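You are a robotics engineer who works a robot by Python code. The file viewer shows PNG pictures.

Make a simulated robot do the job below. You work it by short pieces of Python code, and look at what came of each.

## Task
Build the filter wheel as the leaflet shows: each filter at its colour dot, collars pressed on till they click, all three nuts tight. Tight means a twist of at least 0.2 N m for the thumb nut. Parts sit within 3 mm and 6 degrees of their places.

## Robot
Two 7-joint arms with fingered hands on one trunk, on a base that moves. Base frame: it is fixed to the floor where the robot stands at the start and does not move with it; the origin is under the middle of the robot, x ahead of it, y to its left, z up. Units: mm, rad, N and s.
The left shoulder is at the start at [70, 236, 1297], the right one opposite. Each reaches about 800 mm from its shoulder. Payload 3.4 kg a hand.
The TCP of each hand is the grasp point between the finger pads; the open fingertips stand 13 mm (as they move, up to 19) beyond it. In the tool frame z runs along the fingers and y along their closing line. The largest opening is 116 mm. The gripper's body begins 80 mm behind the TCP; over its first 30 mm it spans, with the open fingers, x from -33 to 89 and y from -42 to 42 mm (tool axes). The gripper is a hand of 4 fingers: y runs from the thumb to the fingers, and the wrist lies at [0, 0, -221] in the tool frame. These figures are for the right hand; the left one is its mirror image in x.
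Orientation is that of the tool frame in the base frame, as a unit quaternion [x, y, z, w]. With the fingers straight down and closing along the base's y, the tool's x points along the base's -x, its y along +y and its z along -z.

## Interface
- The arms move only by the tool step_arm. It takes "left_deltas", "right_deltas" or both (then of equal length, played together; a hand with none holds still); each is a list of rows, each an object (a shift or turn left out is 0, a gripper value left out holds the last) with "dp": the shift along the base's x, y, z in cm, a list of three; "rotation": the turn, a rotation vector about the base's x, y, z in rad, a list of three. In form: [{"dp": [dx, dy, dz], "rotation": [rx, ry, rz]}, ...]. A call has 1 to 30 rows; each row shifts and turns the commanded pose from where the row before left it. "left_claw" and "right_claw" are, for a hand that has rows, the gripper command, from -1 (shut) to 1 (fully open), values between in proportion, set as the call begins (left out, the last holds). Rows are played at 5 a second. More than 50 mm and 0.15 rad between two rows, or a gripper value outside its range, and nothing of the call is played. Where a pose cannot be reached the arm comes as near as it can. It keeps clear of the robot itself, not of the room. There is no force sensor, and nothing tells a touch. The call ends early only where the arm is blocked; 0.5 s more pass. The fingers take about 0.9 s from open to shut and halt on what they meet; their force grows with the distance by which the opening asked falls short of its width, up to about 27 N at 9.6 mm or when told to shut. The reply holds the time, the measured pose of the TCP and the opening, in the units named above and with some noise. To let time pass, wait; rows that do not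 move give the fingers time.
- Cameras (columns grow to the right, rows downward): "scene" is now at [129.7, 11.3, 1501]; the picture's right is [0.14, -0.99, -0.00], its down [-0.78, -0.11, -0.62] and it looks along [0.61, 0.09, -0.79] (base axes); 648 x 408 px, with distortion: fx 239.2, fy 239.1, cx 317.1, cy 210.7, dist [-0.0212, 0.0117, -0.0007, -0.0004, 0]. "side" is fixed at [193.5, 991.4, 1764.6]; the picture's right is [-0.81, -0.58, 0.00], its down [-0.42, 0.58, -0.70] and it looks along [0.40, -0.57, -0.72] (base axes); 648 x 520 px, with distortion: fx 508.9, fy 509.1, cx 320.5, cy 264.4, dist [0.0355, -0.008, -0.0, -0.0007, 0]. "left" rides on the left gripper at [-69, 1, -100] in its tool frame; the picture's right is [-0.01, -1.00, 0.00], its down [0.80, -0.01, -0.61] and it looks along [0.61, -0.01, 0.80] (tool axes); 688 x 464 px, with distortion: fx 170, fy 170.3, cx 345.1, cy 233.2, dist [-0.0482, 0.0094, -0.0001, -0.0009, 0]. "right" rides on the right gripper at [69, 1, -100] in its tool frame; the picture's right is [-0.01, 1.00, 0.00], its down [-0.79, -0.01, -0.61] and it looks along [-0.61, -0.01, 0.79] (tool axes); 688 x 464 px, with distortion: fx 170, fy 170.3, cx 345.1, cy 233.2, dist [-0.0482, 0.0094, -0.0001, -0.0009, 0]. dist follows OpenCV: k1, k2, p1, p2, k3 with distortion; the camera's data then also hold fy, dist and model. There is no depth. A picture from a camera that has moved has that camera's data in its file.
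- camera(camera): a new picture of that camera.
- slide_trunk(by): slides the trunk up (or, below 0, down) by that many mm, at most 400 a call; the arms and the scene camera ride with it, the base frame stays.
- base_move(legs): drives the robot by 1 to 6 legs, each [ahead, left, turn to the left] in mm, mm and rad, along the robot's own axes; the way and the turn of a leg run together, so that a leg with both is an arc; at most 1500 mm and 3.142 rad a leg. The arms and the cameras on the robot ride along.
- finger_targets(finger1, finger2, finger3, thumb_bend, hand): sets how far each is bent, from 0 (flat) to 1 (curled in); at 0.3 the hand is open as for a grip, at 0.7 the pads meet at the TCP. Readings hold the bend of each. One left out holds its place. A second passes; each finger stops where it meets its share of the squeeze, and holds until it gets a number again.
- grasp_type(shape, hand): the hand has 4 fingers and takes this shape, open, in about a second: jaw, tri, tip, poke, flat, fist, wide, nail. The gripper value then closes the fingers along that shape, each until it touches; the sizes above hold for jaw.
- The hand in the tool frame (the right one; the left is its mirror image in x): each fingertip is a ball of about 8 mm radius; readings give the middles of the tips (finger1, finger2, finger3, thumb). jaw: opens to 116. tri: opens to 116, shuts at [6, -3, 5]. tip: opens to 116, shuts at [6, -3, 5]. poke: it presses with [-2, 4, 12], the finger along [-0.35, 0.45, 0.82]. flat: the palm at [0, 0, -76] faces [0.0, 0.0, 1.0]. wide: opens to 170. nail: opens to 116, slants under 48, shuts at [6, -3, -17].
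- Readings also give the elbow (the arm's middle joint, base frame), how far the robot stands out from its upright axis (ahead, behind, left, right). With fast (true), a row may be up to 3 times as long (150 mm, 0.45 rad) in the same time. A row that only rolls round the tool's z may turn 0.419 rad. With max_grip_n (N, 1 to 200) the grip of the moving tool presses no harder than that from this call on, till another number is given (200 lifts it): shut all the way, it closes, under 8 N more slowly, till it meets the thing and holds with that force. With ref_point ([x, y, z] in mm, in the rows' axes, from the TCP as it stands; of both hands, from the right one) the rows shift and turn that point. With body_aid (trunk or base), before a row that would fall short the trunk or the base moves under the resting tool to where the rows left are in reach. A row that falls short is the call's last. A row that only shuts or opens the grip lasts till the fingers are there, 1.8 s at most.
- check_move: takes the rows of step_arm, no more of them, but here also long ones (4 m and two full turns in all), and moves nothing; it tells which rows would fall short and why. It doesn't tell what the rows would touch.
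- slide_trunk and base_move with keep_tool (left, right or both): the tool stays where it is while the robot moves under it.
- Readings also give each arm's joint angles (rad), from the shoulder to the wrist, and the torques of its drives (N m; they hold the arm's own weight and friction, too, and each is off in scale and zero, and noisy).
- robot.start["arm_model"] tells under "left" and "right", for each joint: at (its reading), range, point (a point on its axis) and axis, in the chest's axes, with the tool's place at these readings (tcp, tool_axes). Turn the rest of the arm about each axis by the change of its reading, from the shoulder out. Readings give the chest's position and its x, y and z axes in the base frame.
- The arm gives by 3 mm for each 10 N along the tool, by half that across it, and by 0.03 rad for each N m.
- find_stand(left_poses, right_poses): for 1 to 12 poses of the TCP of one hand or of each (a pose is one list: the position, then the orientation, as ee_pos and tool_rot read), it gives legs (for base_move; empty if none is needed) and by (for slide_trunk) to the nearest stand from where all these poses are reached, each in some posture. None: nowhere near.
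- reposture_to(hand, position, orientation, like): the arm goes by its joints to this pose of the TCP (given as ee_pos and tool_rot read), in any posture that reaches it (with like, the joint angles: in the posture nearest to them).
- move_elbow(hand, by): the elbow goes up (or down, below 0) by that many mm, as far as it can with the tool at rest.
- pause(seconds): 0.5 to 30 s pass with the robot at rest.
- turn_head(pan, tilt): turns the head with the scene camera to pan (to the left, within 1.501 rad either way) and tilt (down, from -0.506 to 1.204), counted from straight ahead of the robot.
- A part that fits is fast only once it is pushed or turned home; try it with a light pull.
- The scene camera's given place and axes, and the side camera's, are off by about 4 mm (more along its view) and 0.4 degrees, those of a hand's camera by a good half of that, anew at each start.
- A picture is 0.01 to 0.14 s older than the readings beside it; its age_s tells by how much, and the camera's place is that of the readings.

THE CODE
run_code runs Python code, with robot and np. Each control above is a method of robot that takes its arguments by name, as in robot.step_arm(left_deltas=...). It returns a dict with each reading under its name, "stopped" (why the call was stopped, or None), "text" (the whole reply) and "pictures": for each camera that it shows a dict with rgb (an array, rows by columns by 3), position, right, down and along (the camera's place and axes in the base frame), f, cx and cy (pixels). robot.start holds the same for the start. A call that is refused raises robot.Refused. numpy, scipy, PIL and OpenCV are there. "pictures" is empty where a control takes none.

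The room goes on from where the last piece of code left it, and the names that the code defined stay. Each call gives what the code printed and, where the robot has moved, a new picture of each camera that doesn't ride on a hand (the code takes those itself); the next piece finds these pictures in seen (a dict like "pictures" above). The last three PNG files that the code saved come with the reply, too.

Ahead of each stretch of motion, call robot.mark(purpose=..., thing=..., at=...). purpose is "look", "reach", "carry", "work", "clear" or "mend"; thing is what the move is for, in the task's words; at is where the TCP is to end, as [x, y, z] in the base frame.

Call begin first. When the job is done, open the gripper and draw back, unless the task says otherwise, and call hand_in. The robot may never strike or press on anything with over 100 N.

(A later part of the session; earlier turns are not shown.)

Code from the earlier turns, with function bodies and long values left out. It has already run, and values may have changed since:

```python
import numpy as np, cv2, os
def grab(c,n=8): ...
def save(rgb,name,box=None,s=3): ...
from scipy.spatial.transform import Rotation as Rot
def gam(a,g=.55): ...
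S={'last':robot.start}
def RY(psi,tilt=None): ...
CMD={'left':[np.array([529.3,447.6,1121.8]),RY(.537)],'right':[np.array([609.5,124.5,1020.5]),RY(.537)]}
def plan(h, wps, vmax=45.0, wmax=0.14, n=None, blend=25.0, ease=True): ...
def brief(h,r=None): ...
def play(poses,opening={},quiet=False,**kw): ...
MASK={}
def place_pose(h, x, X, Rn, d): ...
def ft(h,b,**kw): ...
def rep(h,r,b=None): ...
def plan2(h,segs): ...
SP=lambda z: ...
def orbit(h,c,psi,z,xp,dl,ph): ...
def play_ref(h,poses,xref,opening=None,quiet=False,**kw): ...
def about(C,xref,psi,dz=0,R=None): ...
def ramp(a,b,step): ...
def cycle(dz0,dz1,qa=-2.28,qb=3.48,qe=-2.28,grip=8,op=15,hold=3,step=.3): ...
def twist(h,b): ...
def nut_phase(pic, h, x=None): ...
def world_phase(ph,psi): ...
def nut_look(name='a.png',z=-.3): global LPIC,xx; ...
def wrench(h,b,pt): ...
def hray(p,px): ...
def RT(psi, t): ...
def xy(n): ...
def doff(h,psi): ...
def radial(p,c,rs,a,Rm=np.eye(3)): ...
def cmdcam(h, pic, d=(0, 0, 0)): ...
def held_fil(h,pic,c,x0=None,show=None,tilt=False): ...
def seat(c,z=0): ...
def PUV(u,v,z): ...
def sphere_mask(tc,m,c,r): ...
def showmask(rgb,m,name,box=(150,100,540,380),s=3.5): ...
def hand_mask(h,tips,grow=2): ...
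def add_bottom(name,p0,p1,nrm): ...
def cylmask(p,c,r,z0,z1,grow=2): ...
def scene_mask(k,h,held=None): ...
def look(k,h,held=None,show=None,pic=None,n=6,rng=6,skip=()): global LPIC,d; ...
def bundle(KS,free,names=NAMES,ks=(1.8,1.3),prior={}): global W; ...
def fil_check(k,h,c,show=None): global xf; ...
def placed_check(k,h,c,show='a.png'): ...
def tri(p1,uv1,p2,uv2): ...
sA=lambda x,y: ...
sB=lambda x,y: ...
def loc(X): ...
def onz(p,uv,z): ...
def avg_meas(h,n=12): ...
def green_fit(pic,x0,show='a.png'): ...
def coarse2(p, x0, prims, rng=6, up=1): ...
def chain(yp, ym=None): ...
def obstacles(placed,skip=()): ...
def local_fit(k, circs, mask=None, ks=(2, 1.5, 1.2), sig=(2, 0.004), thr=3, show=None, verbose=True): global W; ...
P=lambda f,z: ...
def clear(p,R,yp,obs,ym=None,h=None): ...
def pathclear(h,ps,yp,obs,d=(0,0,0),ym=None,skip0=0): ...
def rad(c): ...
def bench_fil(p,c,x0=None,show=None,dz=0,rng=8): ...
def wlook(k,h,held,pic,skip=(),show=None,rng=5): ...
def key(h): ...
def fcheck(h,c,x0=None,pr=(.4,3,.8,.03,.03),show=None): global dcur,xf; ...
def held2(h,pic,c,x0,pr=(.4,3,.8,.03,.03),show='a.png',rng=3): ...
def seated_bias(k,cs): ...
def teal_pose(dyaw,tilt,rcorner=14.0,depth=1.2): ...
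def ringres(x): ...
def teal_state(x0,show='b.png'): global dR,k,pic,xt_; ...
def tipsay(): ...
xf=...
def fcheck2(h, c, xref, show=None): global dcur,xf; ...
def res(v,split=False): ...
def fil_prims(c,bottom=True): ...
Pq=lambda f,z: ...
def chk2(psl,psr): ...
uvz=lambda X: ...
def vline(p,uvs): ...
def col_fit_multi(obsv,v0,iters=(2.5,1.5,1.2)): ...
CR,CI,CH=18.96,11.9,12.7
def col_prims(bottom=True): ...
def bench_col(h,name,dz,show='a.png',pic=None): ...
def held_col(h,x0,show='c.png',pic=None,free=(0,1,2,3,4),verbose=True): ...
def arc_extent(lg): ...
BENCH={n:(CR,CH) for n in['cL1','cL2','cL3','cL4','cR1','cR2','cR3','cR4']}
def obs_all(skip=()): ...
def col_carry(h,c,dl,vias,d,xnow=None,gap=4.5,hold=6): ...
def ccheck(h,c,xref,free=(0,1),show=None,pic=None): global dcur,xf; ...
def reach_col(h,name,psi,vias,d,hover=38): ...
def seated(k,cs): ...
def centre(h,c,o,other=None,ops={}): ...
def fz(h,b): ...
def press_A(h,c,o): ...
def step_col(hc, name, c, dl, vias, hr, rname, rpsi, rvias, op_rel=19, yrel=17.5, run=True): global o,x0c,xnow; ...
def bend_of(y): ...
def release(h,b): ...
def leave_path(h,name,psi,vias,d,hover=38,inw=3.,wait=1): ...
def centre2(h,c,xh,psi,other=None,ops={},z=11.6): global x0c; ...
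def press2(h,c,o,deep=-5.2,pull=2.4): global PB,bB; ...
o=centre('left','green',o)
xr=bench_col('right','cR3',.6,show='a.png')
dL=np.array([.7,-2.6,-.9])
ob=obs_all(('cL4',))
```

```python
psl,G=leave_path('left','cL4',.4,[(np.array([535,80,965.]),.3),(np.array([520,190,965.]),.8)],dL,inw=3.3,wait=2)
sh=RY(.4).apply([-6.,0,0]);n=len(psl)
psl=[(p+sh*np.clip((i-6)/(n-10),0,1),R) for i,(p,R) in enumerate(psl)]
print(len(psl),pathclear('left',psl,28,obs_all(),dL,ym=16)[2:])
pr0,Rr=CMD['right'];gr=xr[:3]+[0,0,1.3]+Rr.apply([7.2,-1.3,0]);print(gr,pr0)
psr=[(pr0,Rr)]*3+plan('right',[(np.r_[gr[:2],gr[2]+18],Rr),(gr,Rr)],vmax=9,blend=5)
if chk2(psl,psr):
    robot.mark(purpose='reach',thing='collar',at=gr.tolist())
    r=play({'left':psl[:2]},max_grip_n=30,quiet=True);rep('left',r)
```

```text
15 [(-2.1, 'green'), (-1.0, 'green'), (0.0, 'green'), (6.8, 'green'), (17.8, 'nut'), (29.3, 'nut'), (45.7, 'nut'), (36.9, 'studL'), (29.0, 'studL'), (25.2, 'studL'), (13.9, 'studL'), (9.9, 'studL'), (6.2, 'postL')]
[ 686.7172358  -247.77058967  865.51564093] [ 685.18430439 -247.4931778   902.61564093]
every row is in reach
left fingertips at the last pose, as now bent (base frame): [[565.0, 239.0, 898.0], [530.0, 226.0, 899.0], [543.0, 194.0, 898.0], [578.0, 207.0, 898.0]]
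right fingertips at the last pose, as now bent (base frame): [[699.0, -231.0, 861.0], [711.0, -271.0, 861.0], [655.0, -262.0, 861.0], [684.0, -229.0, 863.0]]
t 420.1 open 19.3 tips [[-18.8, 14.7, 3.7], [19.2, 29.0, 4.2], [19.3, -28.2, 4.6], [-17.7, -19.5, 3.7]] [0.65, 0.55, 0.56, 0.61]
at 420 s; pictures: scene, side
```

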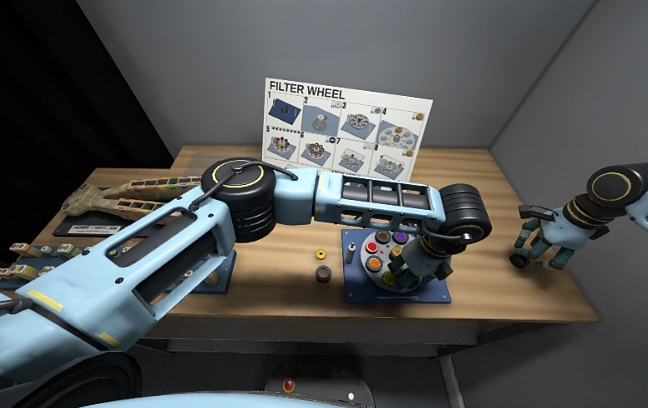

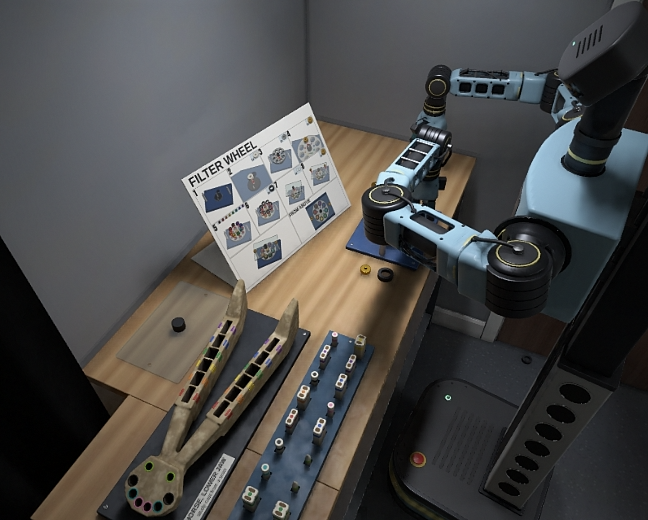

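```python
ey=CMD['left'][1].apply([0,1,0]);ps2=[(p+ey*(1.3 if i<4 else 0),R) for i,(p,R) in enumerate(psl[2:])]
r=play({'left':ps2,'right':psr[1:]})
xl=bench_col('left','cL4',-.9,show='a.png')
xnow=held_col('right',np.array([-9,2.7,1.4,0,0]),free=(0,1,2),show='b.png');print(xnow)
```

```text
left t 423.3 pos [554.9 217.4 902.8] err [ 0.4 -2.3 -1.3] rerr [0.003 0.005 0.003] yaw 0.403 open 20.3 
  q [1.365, 0.466, -1.609, 1.99, -1.791, 1.531, 0.297] tq [11.3, -0.07, 4.99, 1.3, -0.11, -0.13, -0.01] 
  elbow [491.3, 517.6, 1144.3] tips [[-18.6, 16.9, 3.9], [18.3, 30.4, 5.3], [18.9, -29.2, 4.8], [-18.7, -19.0, 5.7]] [0.64, 0.55, 0.55, 0.63]
right t 423.3 pos [ 686.1 -247.6  864.7] err [-0.6  0.2 -0.8] rerr [-0.001  0.004  0.004] yaw -1.736 open 1.5 
  q [0.932, 1.255, -1.117, 1.539, 1.384, -1.408, 0.487] tq [8.02, 5.08, 6.32, 0.46, 0.05, 0.05, -0.13] 
  elbow [394.1, -315.2, 1144.4] tips [[19.6, 10.3, 4.7], [-19.7, 28.9, 4.4], [-18.8, -27.3, 5.2], [18.2, -4.6, 3.0]] [0.68, 0.55, 0.56, 0.72]
fit [549.578 216.698 865.716   0.      0.   ] sd [0.037 0.039] n [75, 64, 31] med px 0.144
cL4 from cmd [ -4.96  -2.99 -38.4 ] from map [-0.14  1.94]
fit [-8.619  1.439  1.491  0.     0.   ] sd [0.122 0.03  0.142] n [93, 77, 3] med px 0.126
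[-8.61920499  1.43885384  1.49111314  0.          0.        ]
at 423 s; pictures: scene, side, a.png, b.png
```

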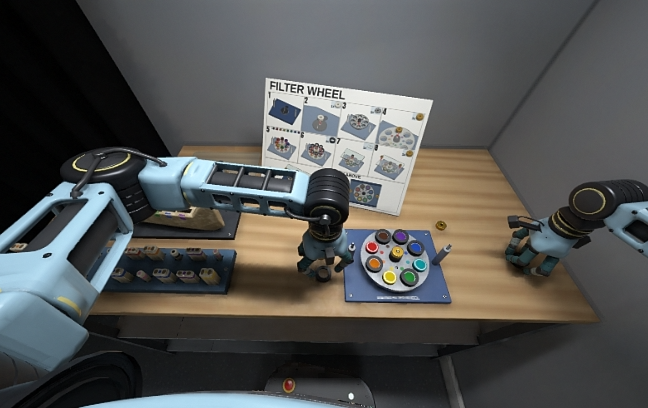

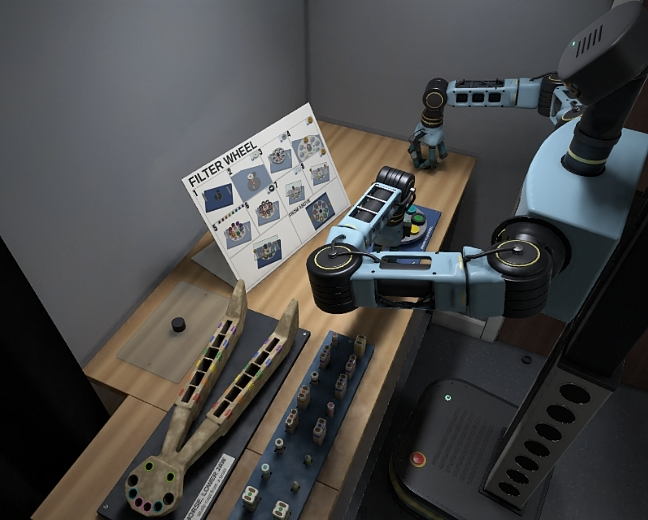

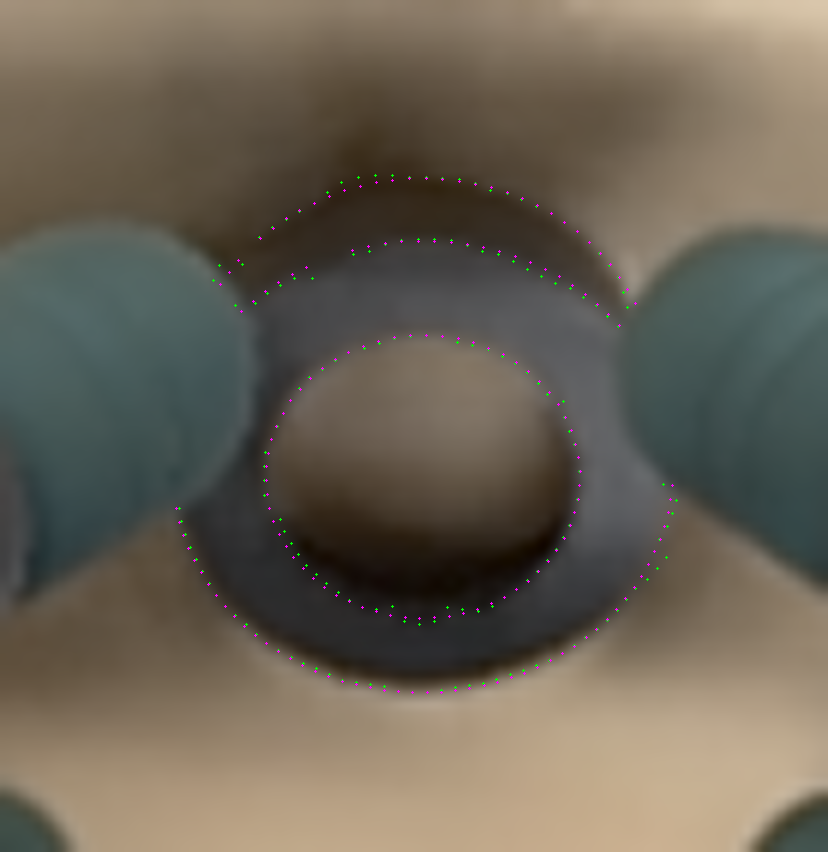

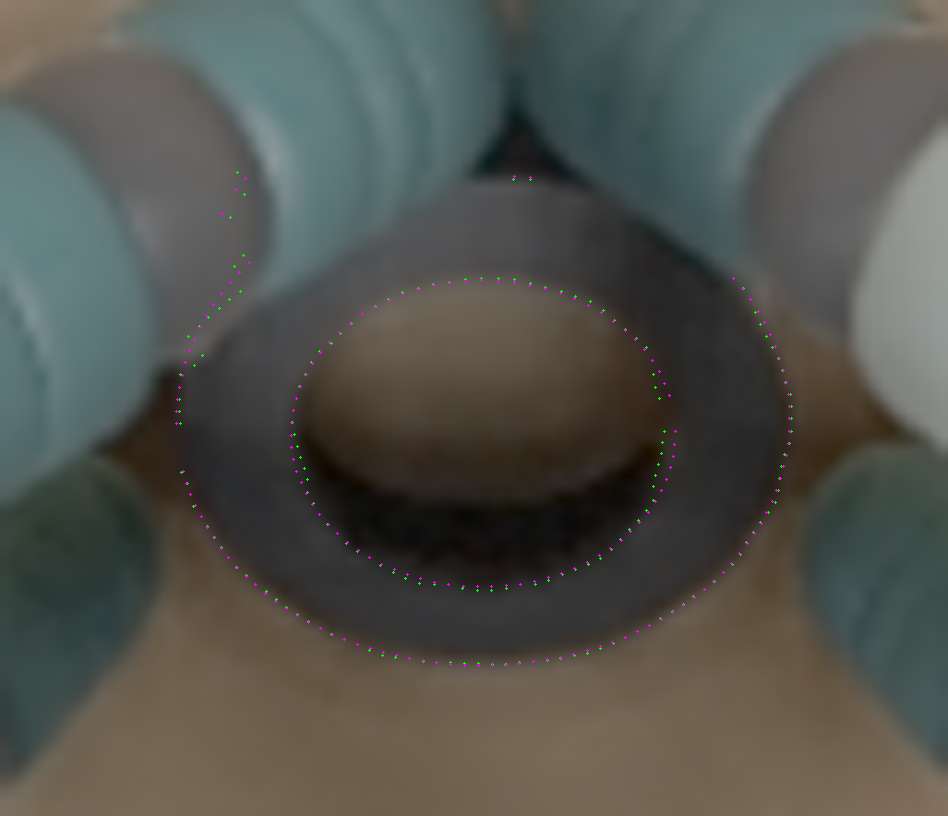

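```python
h='right';p0,Rc=CMD[h];g=p0+Rc.apply(xnow[:3]-np.array([-6.6,2.3,1.0]))
robot.mark(purpose='reach',thing='collar',at=g.tolist())
play({h:[(g,Rc)]},quiet=True,max_grip_n=7)
r=ft(h,None,finger2=bend_of(19),finger3=bend_of(16.5))
xg=held_col(h,np.array([-6.6,2.3,1,0,0]),free=(0,1,2),show='b.png');xg5=held_col(h,xg,show=None)
```

```text
right t 425.3 pos [ 683.  -247.7  865.7] err [-2.5  1.9  0.7] rerr [-0.003  0.003  0.004] yaw -1.736 open 1.5 
  q [0.93, 1.258, -1.117, 1.545, 1.386, -1.407, 0.487] tq [7.98, 5.62, 6.21, 0.47, 0.1, 0.07, -0.15] 
  elbow [388.9, -317.0, 1144.9] tips [[19.6, 10.3, 4.7], [-18.6, 23.8, 5.5], [-19.7, -20.9, 4.0], [18.2, -4.6, 3.0]] [0.68, 0.59, 0.61, 0.72]
fit [-8.456  2.091  1.945  0.     0.   ] sd [0.154 0.042 0.183] n [71, 73] med px 0.182
fit [-8.983  2.012  2.72  -0.015 -0.018] sd [0.204 0.043 0.284 0.006 0.006] n [71, 75, 3] med px 0.173
at 425 s; pictures: scene, side, b.png
```

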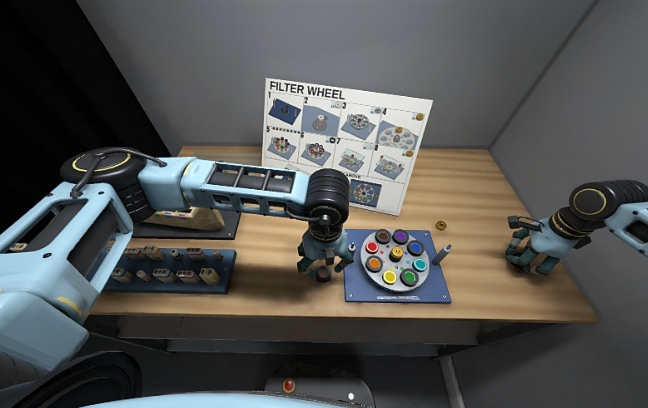

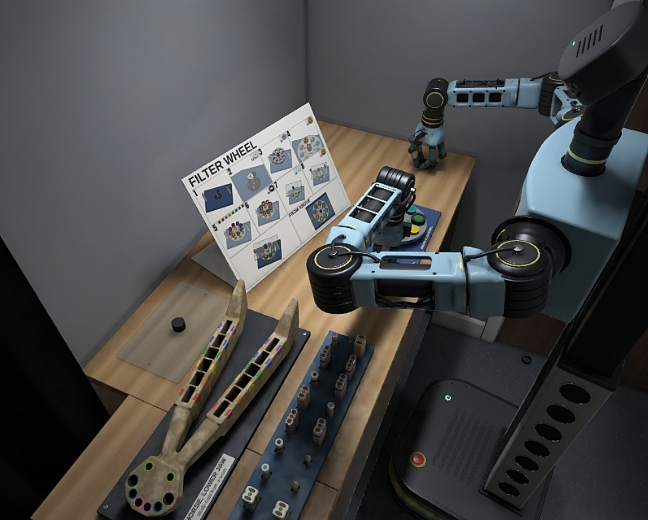

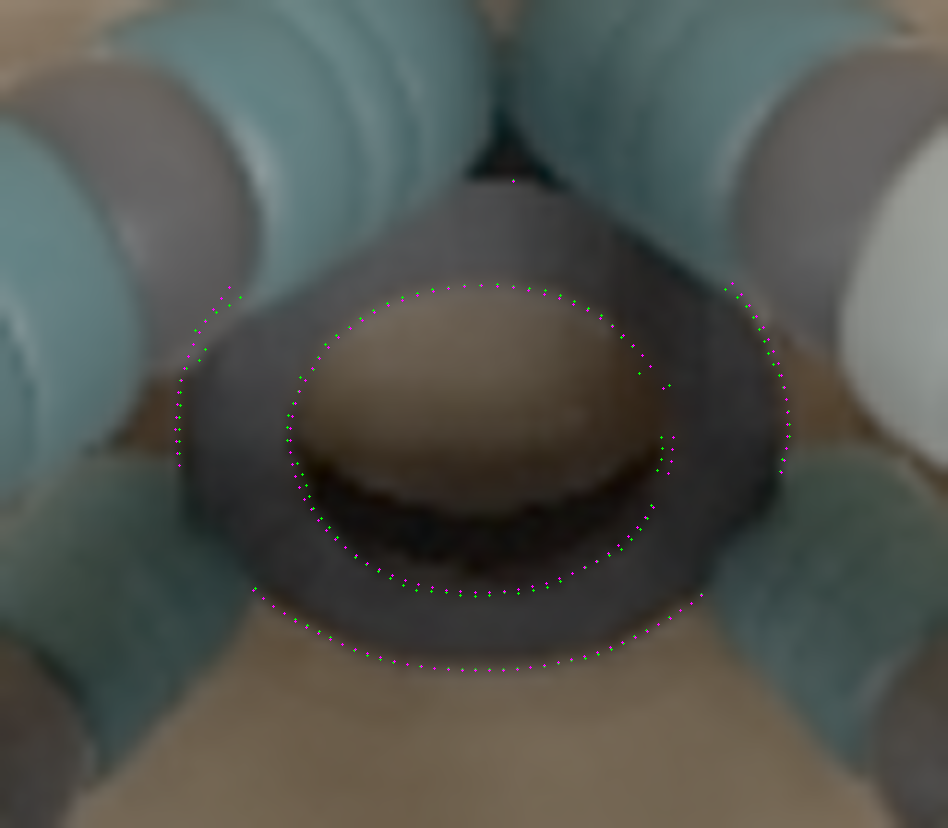

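```python
robot.mark(purpose='mend',thing='collar',at=g.tolist())
ft(h,None,finger2=bend_of(26.5),finger3=bend_of(24))
p0,Rc=CMD[h];g=p0+Rc.apply([-3.0,0,.7])
play({h:[(p0+(g-p0)*.6,Rc),(g,Rc)]},quiet=True)
xg=held_col(h,np.array([-7,2.3,1.2,0,0]),free=(0,1,2),show='b.png');brief(h)
```

```text
right t 426.3 pos [ 684.9 -248.7  865.3] err [-0.6  0.9  0.3] rerr [-0.001  0.004  0.004] yaw -1.736 open 1.5 
  q [0.929, 1.26, -1.117, 1.543, 1.386, -1.407, 0.485] tq [7.86, 5.52, 6.3, 0.43, 0.04, 0.06, -0.17] 
  elbow [388.9, -317.0, 1144.9] tips [[19.6, 10.3, 4.7], [-19.0, 28.9, 5.0], [-18.8, -25.3, 5.2], [18.2, -4.6, 3.0]] [0.68, 0.56, 0.58, 0.72]
fit [-8.559  2.86   0.462  0.     0.   ] sd [0.141 0.035 0.159] n [91, 78, 4] med px 0.149
right t 427.1 pos [ 684.1 -250.5  865.3] err [-0.9  2.1  1. ] rerr [-0.001  0.004  0.004] yaw -1.736 open 1.5 
  q [0.927, 1.264, -1.115, 1.538, 1.388, -1.401, 0.478] tq [7.3, 6.04, 6.3, 0.11, 0.1, 0.15, -0.19] 
  elbow [387.8, -314.8, 1146.8] tips [[19.6, 10.3, 4.7], [-19.0, 28.9, 5.0], [-19.3, -25.7, 3.5], [18.2, -4.6, 3.0]] [0.68, 0.56, 0.58, 0.72]
at 427 s; pictures: scene, side, b.png
```

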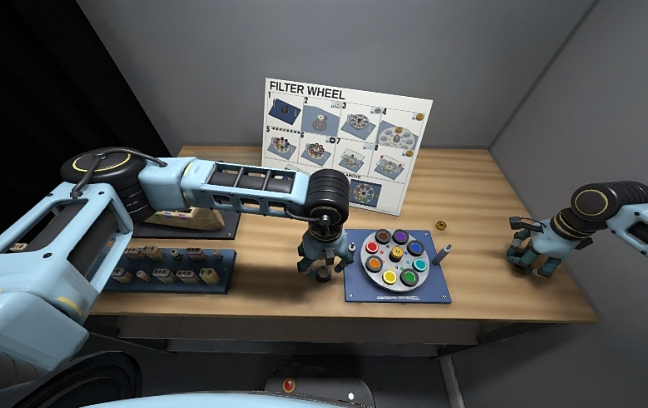

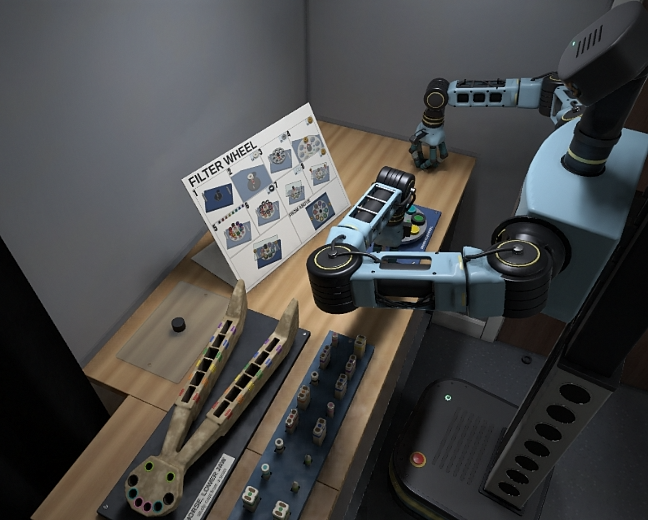

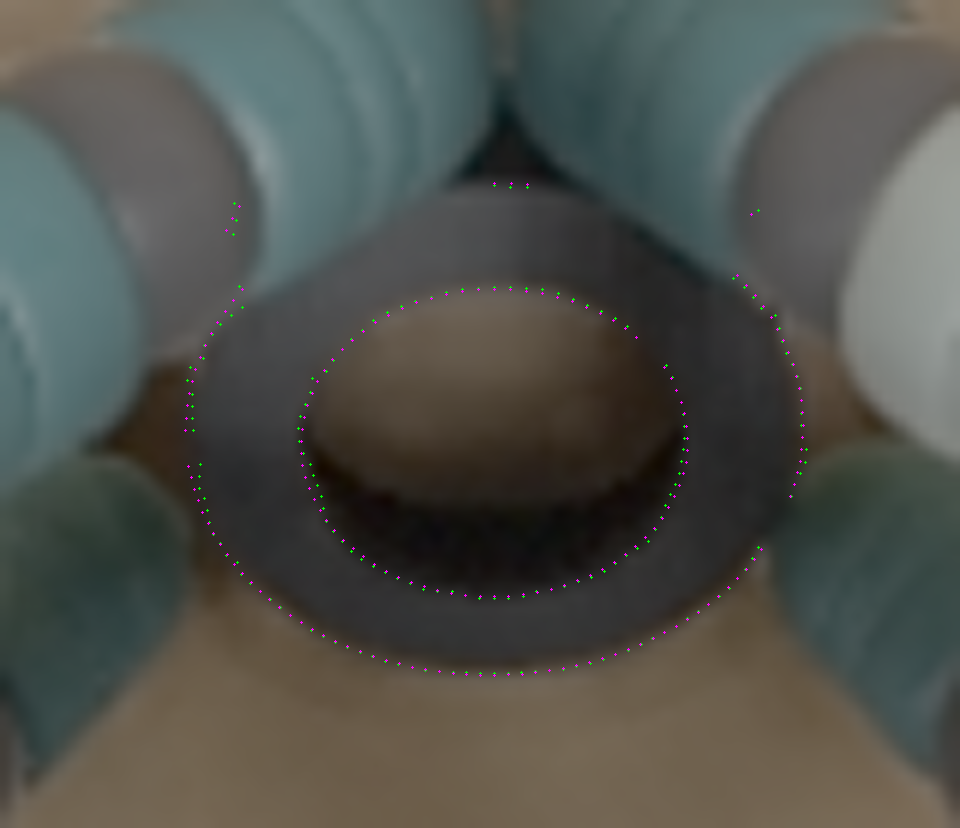

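```python
p0,Rc=CMD[h];g=p0+Rc.apply([0,.5,-.3])
robot.mark(purpose='reach',thing='collar',at=g.tolist())
play({h:[(g,Rc)]},quiet=True,max_grip_n=12)
r=ft(h,None,finger2=bend_of(19),finger3=bend_of(15))
xg=held_col(h,np.array([-7.6,2.6,1,0,0]),free=(0,1,2),show='b.png');xg5=held_col(h,xg,show=None)
```

```text
right t 429.1 pos [ 684.9 -250.8  865.1] err [-0.6  1.9  0.5] rerr [-0.002  0.006  0.004] yaw -1.737 open 1.4 
  q [0.929, 1.26, -1.115, 1.534, 1.388, -1.405, 0.476] tq [7.57, 6.11, 6.28, 0.62, 0.13, 0.16, -0.15] 
  elbow [387.9, -315.6, 1144.3] tips [[19.6, 10.3, 4.7], [-18.8, 22.2, 5.1], [-19.1, -22.2, 6.0], [19.1, -6.1, 3.2]] [0.68, 0.6, 0.6, 0.72]
fit [-8.214  0.85   0.745  0.     0.   ] sd [0.127 0.034 0.154] n [68, 72, 3] med px 0.12
fit [-8.454  0.842  1.108 -0.003 -0.01 ] sd [0.165 0.037 0.224 0.006 0.005] n [69, 72, 3] med px 0.108
at 429 s; pictures: scene, side, b.png
```

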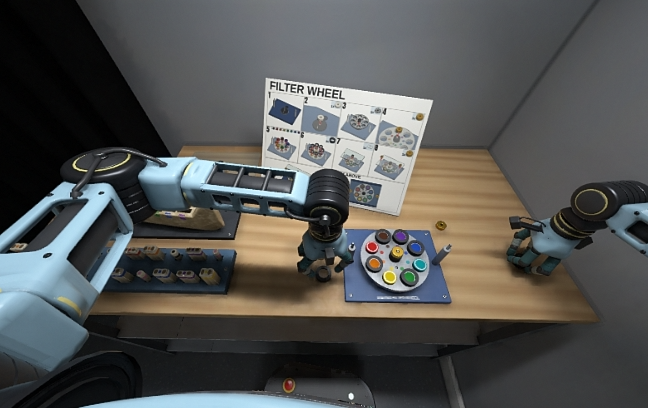

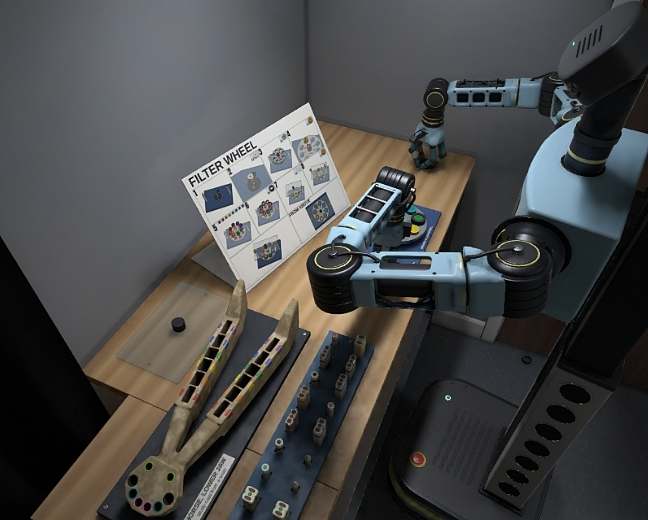

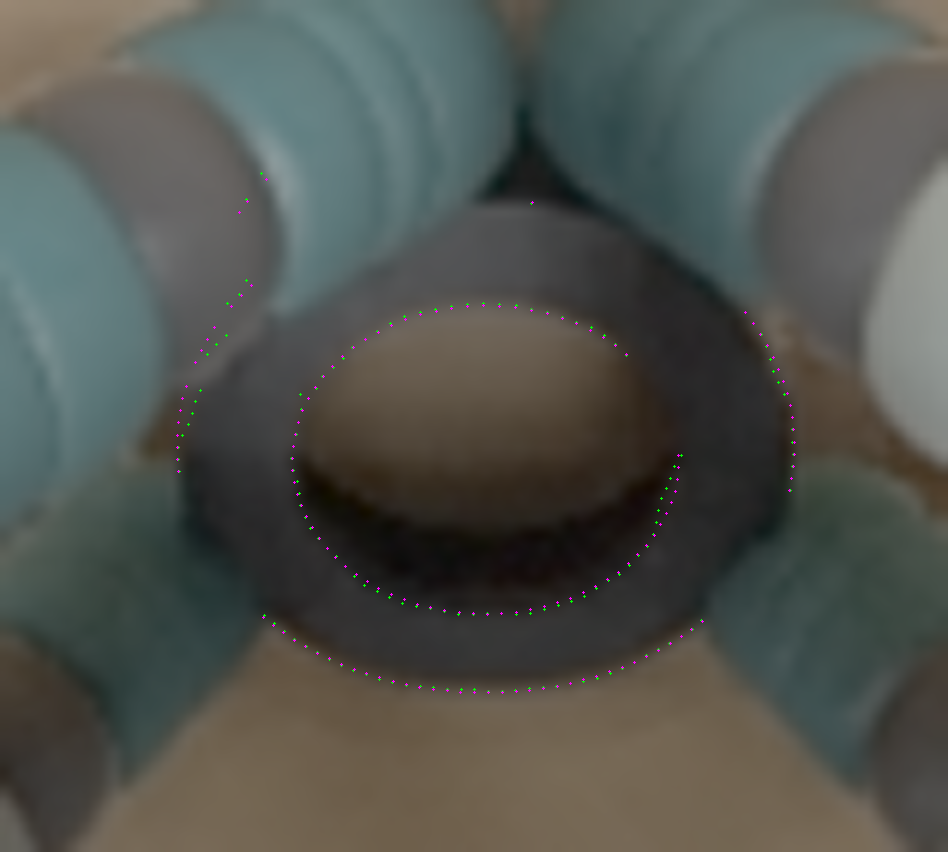

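```python
p0,Rc=CMD[h];xh=np.array([-8.3,.85,.85,0,0.0]);psi=rad('teal')+.0
dR=np.array([1.6,-.3,.4])
for dl in(-.05,0,.05,.1):
    t_,R_=place_pose(h,xh,seat('teal',CH),RY(rad('teal')+dl),np.zeros(3));print(dl,clear(t_,R_,8,obs_all(('teal','green','blue')),ym=23,h=h),clear(t_,R_,8,obs_all(('teal','green','blue')),ym=28,h=h))
psi=rad('teal')+.05
tg,Rt=place_pose(h,xh,seat('teal',10+4.5+CH),RY(psi),dR)
psr=plan2(h,[([(p0+[0,0,7],Rc)],dict(vmax=8,ease=False)),([(p0+[0,0,40],Rc),(np.array([600,-150,950.]),Rc),(np.array([565,-45,950.]),Rt),(tg+[-2,1,16],Rt),(tg,Rt)],dict(vmax=36,blend=12))])
print(pathclear(h,psr,8,obs_all(('cR3',)),dR,ym=23))
pl0,Rl=CMD['left'];gl=xl[:3]+[0,0,.9]+Rl.apply([-5.2,0,0])
psl=[(pl0,Rl)]*3+plan('left',[(np.r_[gl[:2],gl[2]+18],Rl),(gl,Rl)],vmax=9,blend=5);print(pathclear('left',psl,30,obs_all(('cL4',)),dL,ym=18))
```

```text
-0.05 (6.0, 'postR') (6.2, 'postR')
0 (8.2, 'postR') (8.6, 'postR')
0.05 (10.3, 'nut') (10.3, 'nut')
0.1 (9.8, 'nut') (9.8, 'nut')
[(129.8, 'postR'), (132.4, 'postR'), (126.3, 'studR'), (103.9, 'studR'), (88.5, 'studR'), (82.9, 'studR'), (60.8, 'postR'), (34.8, 'studR'), (21.2, 'studR'), (20.0, 'studR'), (4.5, 'studR'), (6.4, 'studR'), (7.9, 'green')]
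[(5.2, 'postL'), (5.2, 'postL'), (5.2, 'postL'), (4.4, 'postL'), (4.0, 'postL'), (3.7, 'postL'), (3.6, 'postL'), (3.6, 'postL'), (3.6, 'postL')]
at 429 s; pictures: none, as the robot has not moved
```

```python
psr=plan2(h,[([(p0+[0,0,7],Rc)],dict(vmax=8,ease=False)),([(p0+[0,0,40],Rc),(np.array([590,-150,950.]),Rc),(np.array([553,-40,950.]),Rt),(tg+[-7,6,18],Rt),(tg,Rt)],dict(vmax=36,blend=12))])
pc=pathclear(h,psr,8,obs_all(('cR3',)),dR,ym=23);print(pc)
if min(pc)[0]>6 and chk2(psl,psr):
    robot.mark(purpose='carry',thing='collar',at=tg.tolist())
    r=play({'right':psr,'left':psl});del BENCH['cR3']
    pic=grab(h,10);xc_=held_col(h,xh,pic=pic);save(gam(pic['rgb'],.6),'b.png',s=2)
    x0c=xh.copy();o=ccheck(h,'teal',x0c,pic=pic);seated([k for k in MASK if k.startswith('r')][-1],['yellow','red','orange','brown','purple'])
```

```text
[(129.8, 'postR'), (132.4, 'postR'), (127.8, 'studR'), (106.2, 'studR'), (90.7, 'studR'), (84.0, 'studR'), (74.0, 'postR'), (49.6, 'studR'), (31.1, 'studR'), (28.9, 'studR'), (20.8, 'studR'), (12.0, 'studR'), (7.6, 'nut'), (7.9, 'green')]
every row is in reach
left fingertips at the last pose, as now bent (base frame): [[565.0, 239.0, 861.0], [525.0, 236.0, 860.0], [548.0, 182.0, 860.0], [579.0, 206.0, 860.0]]
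right fingertips at the last pose, as now bent (base frame): [[613.0, 25.0, 913.0], [617.0, -14.0, 913.0], [574.0, -7.0, 912.0], [596.0, 28.0, 915.0]]
right t 432.7 pos [598.4   9.2 919.1] err [-1.4  0.9  2. ] rerr [-0.003 -0.003 -0.001] yaw -1.736 open 1.4 
  q [1.038, 0.927, -1.18, 2.131, 1.278, -1.693, 1.354] tq [7.84, 2.1, 6.05, 1.29, -0.01, 0.19, -0.15] 
  elbow [456.9, -259.7, 1110.2] tips [[19.6, 10.3, 4.7], [-19.7, 21.1, 4.5], [-19.1, -22.2, 6.0], [19.1, -6.1, 3.2]] [0.68, 0.61, 0.6, 0.72]
left t 432.7 pos [551.9 216.  865.8] err [-2.5 -2.7 -0.8] rerr [0.003 0.005 0.003] yaw 0.403 open 20.3 
  q [1.309, 0.45, -1.665, 1.95, -1.868, 1.471, 0.29] tq [11.62, -0.4, 5.13, 1.42, -0.03, -0.03, 0.02] 
  elbow [492.1, 511.3, 1129.0] tips [[-18.6, 16.9, 3.9], [18.3, 30.4, 5.3], [18.9, -29.2, 4.8], [-18.7, -19.0, 5.7]] [0.64, 0.55, 0.55, 0.63]
fit [-8.018  0.594  1.01  -0.003 -0.005] sd [0.196 0.042 0.276 0.007 0.006] n [63, 54] med px 0.116
shift in grip [ 0.37 -0.26  0.  ] free fit [-7.977  0.585  0.942 -0.001 -0.003]
==> r52 teal collar bottom [-2.08  0.47 15.43] top [-2.09  0.47 28.13] d [-0.24 -0.26  1.33]
   yellow filter [-1.37 -0.16  7.23] [-0.009 -0.028] 103
   red filter [ 0.27 -0.04 10.19] [-0.025  0.001] 71
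   orange collar [ 0.03 -0.09 12.91] [0.006 0.004] 188
   brown collar [ 0.16  0.04 12.59] [ 0.003 -0.015] 195
   purple collar [ 0.13 -0.01 12.75] [-0.001 -0.009] 195
at 433 s; pictures: scene, side, c.png, b.png
```

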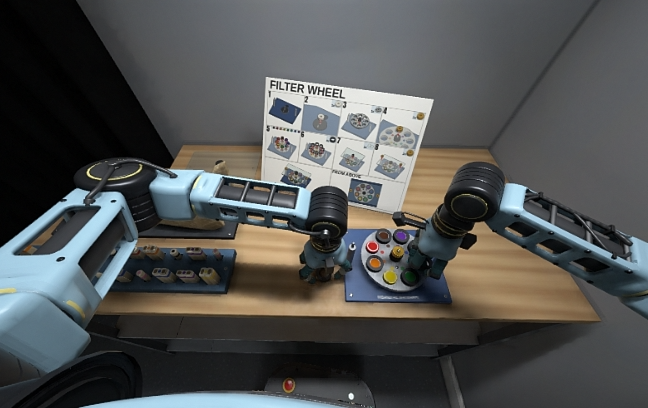

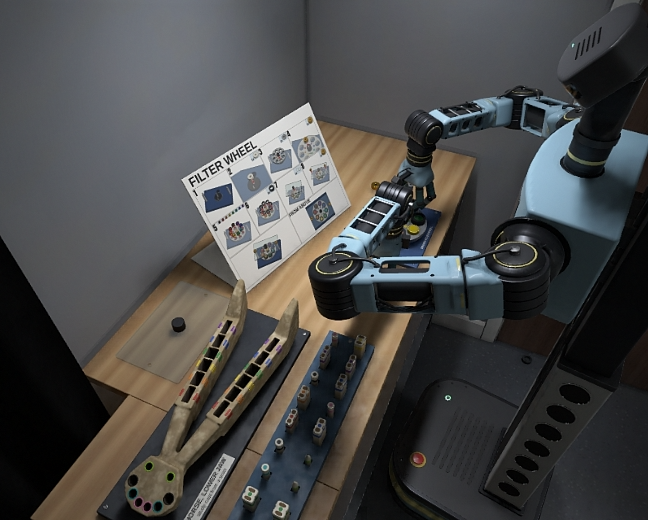

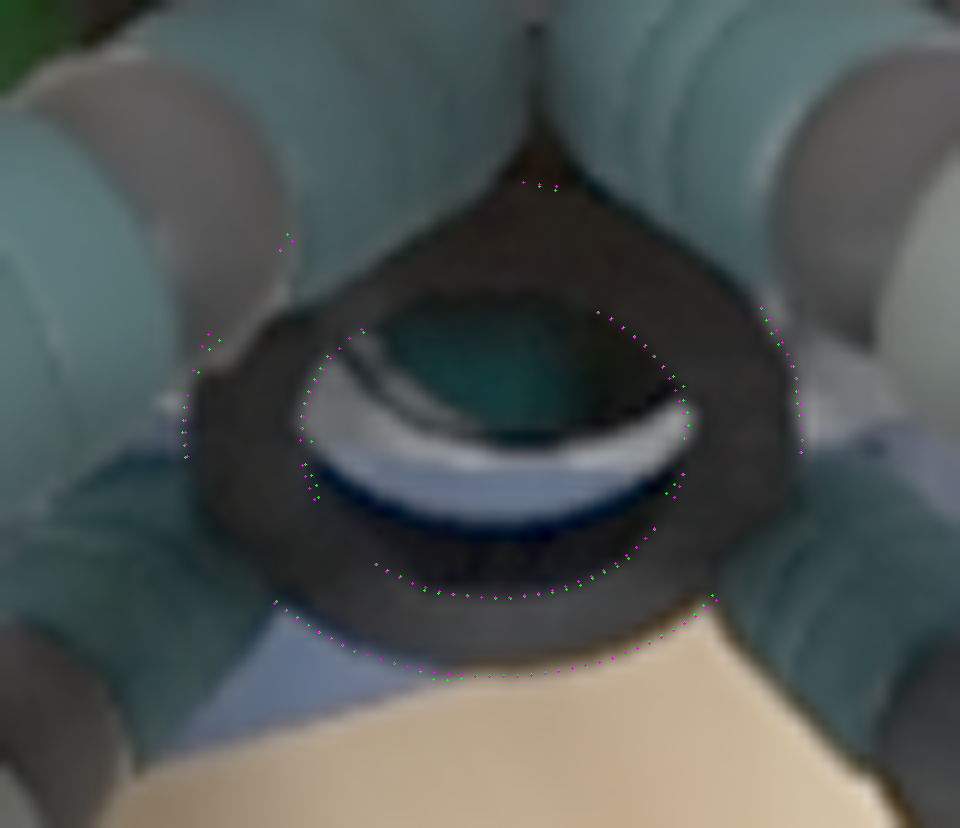

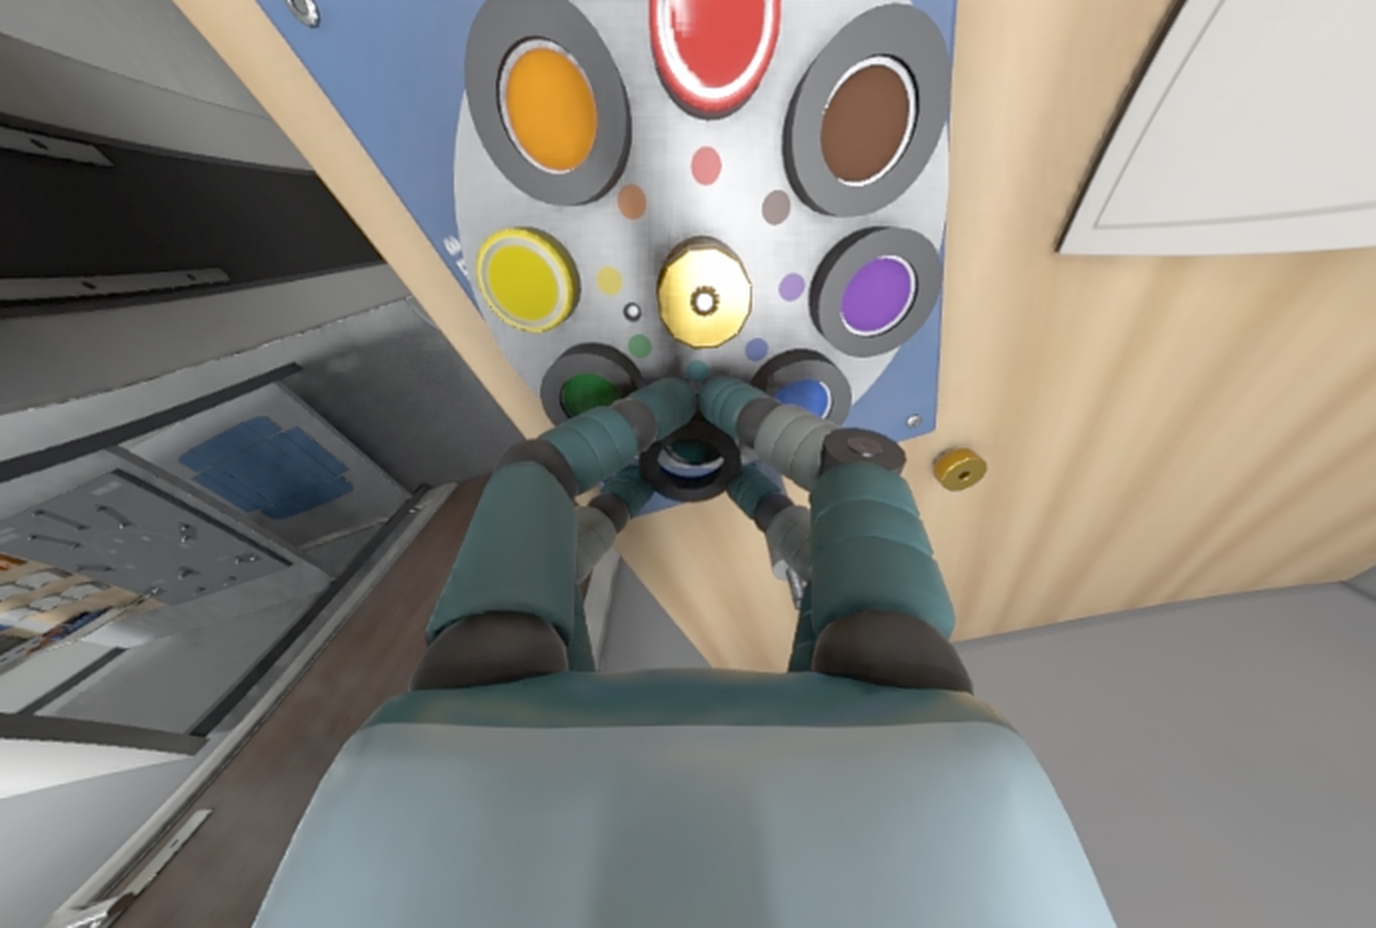

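```python
o=centre2('right','teal',np.array([-7.98,.59,.92,0,0]),psi)
```

```text
shift in grip [-0.03 -0.01  0.  ] free fit [-8.131  0.592  1.086 -0.001 -0.003]
==> r53 teal collar bottom [-2.11  0.39 15.35] top [-2.12  0.38 28.05] d [-0.24 -0.26  1.33]
shift in grip [-0.02  0.03  0.  ] free fit [-8.059  0.596  1.028 -0.009 -0.008]
==> r54 teal collar bottom [-0.18 -0.03 11.47] top [-0.21 -0.02 24.17] d [-0.24 -0.29  1.19]
at 434 s; pictures: scene, side, a.png
```

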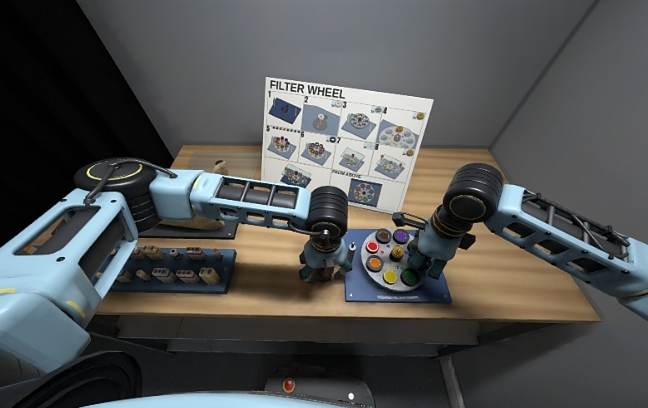

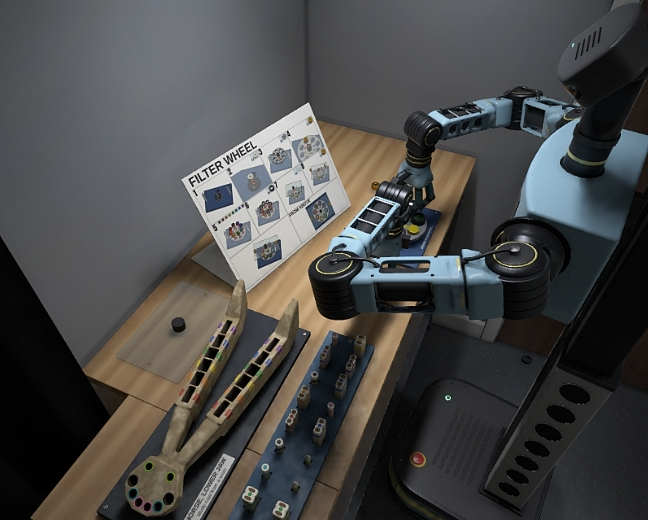

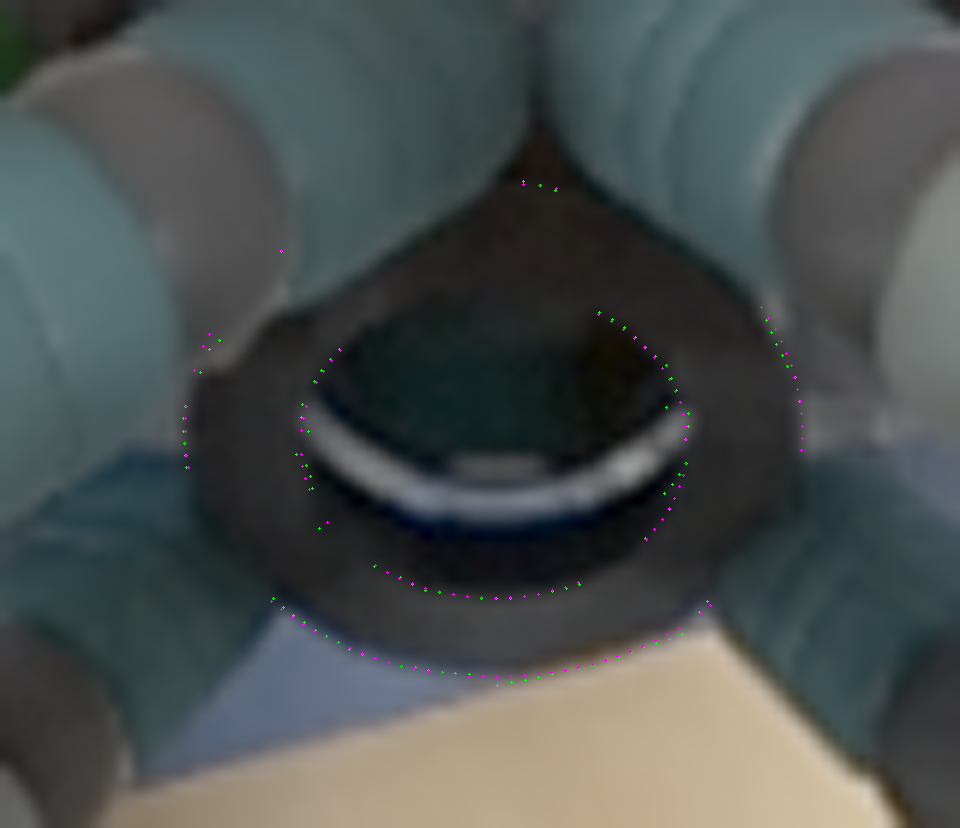

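```python
x0c=xf.copy();ok=press2('right','teal',o,deep=-5.0,pull=2.2);brief('right')
```

```text
half on: force [0.2 0.3 1.2]
shift in grip [0.   0.08 0.02] free fit [-8.466  0.862  1.342  0.016  0.005]
==> r55 teal collar bottom [ 0.42 -0.02  5.71] top [ 0.39 -0.01 18.41] d [ 0.17 -0.28  1.42]
pressed: force [-1.7 -0.3 -8.7] [[19.6, 10.3, 4.7], [-19.5, 21.8, 3.7], [-18.0, -21.9, 4.8], [19.3, -4.8, 4.2]]
shift in grip [ 0.    0.26 -1.31] free fit [-8.7    1.119 -0.399  0.02   0.046]
==> r56 teal collar bottom [ 0.13 -0.02  0.23] top [ 0.13  0.01 12.93] d [-0.28 -0.22  5.1 ]
pull: force [0.1 0.6 1.1] [[19.6, 10.3, 4.7], [-18.7, 19.6, 5.0], [-18.9, -23.1, 5.4], [18.6, -6.9, 4.3]]
shift in grip [ 0.   -0.9  -0.12] free fit [-8.597 -0.373  1.271 -0.014  0.01 ]
==> r57 teal collar bottom [-0.52  0.22  2.14] top [-0.54  0.23 14.84] d [ 0.19 -0.21  1.01]
NOT SURE
right t 438.0 pos [600.6   9.3 904.4] err [-1.2  1.3  0.3] rerr [-0.003 -0.003  0.   ] yaw -1.735 open 2.2 
  q [1.014, 0.922, -1.194, 2.112, 1.244, -1.669, 1.342] tq [8.14, 1.81, 5.68, 1.39, 0.1, 0.15, -0.14] 
  elbow [454.6, -260.8, 1107.8] tips [[19.6, 10.3, 4.7], [-18.7, 19.6, 5.0], [-18.9, -23.1, 5.4], [18.6, -6.9, 4.3]] [0.68, 0.61, 0.59, 0.71]
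at 438 s; pictures: scene, side, b.png, a.png
```

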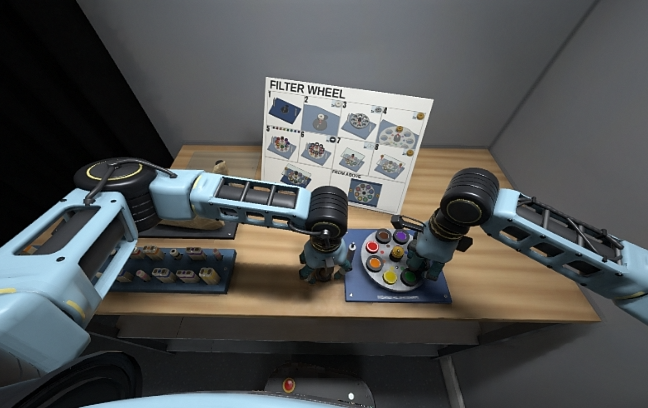

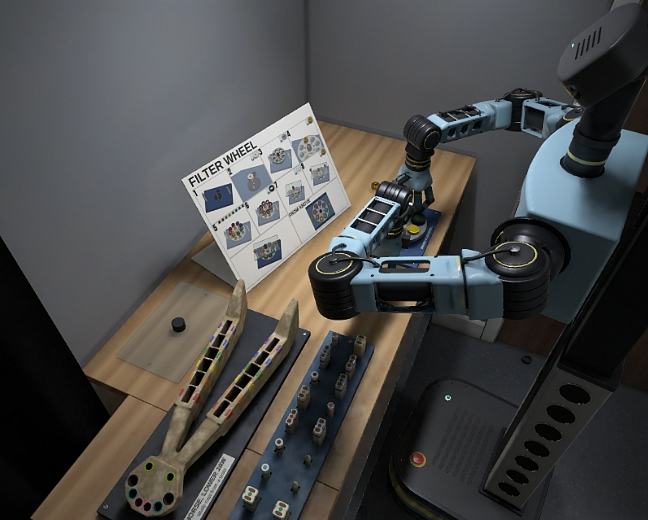

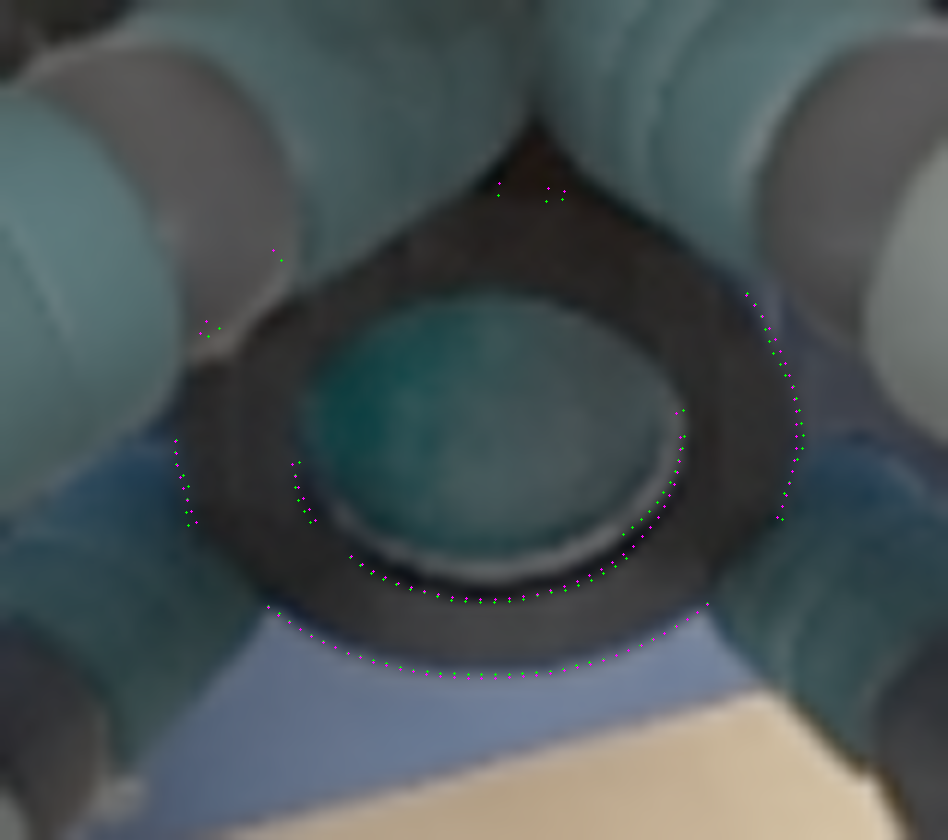

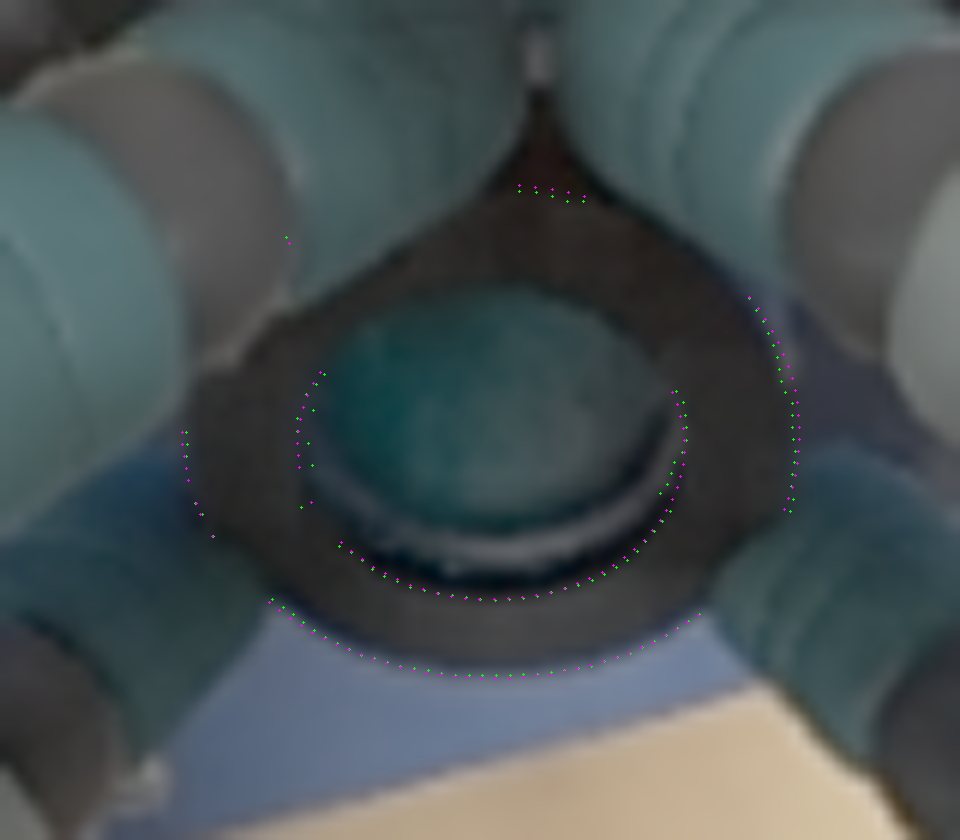

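```python
Pb,Rb=PB;cb=np.array([-6.4,0,6.]);R2=Rb*Rot.from_rotvec([0,-.03,0]);Pb2=Pb+Rb.apply(cb)-R2.apply(cb)+[.3,-.1,0]
robot.mark(purpose='work',thing='collar',at=Pb2.tolist())
play({h:[((Pb+Pb2)/2+[0,0,.3],Rb*Rot.from_rotvec([0,-.015,0]))]+[(Pb2+[0,0,z],R2) for z in(-2.3,-4.7,-6.6,-7.8)]},quiet=True);print('pressed',fz(h,bB).round(1),S['last'][h+'_fingertips'])
o3=ccheck(h,'teal',xf.copy()+[0,.5,-1.5,0,.03],free=(0,1,2),show='b.png')
```

```text
pressed [ -2.1  -0.2 -17.5] [[19.6, 10.3, 4.7], [-19.9, 20.4, 5.7], [-18.9, -23.1, 5.4], [17.3, -5.5, 5.3]]
shift in grip [-0.79 -0.08  1.3 ] free fit [-9.09   0.296  0.289  0.018  0.069]
==> r58 teal collar bottom [-0.08 -0.29 -0.05] top [-0.05 -0.33 12.65] d [0.07 0.   8.65]
at 439 s; pictures: scene, side, b.png
```

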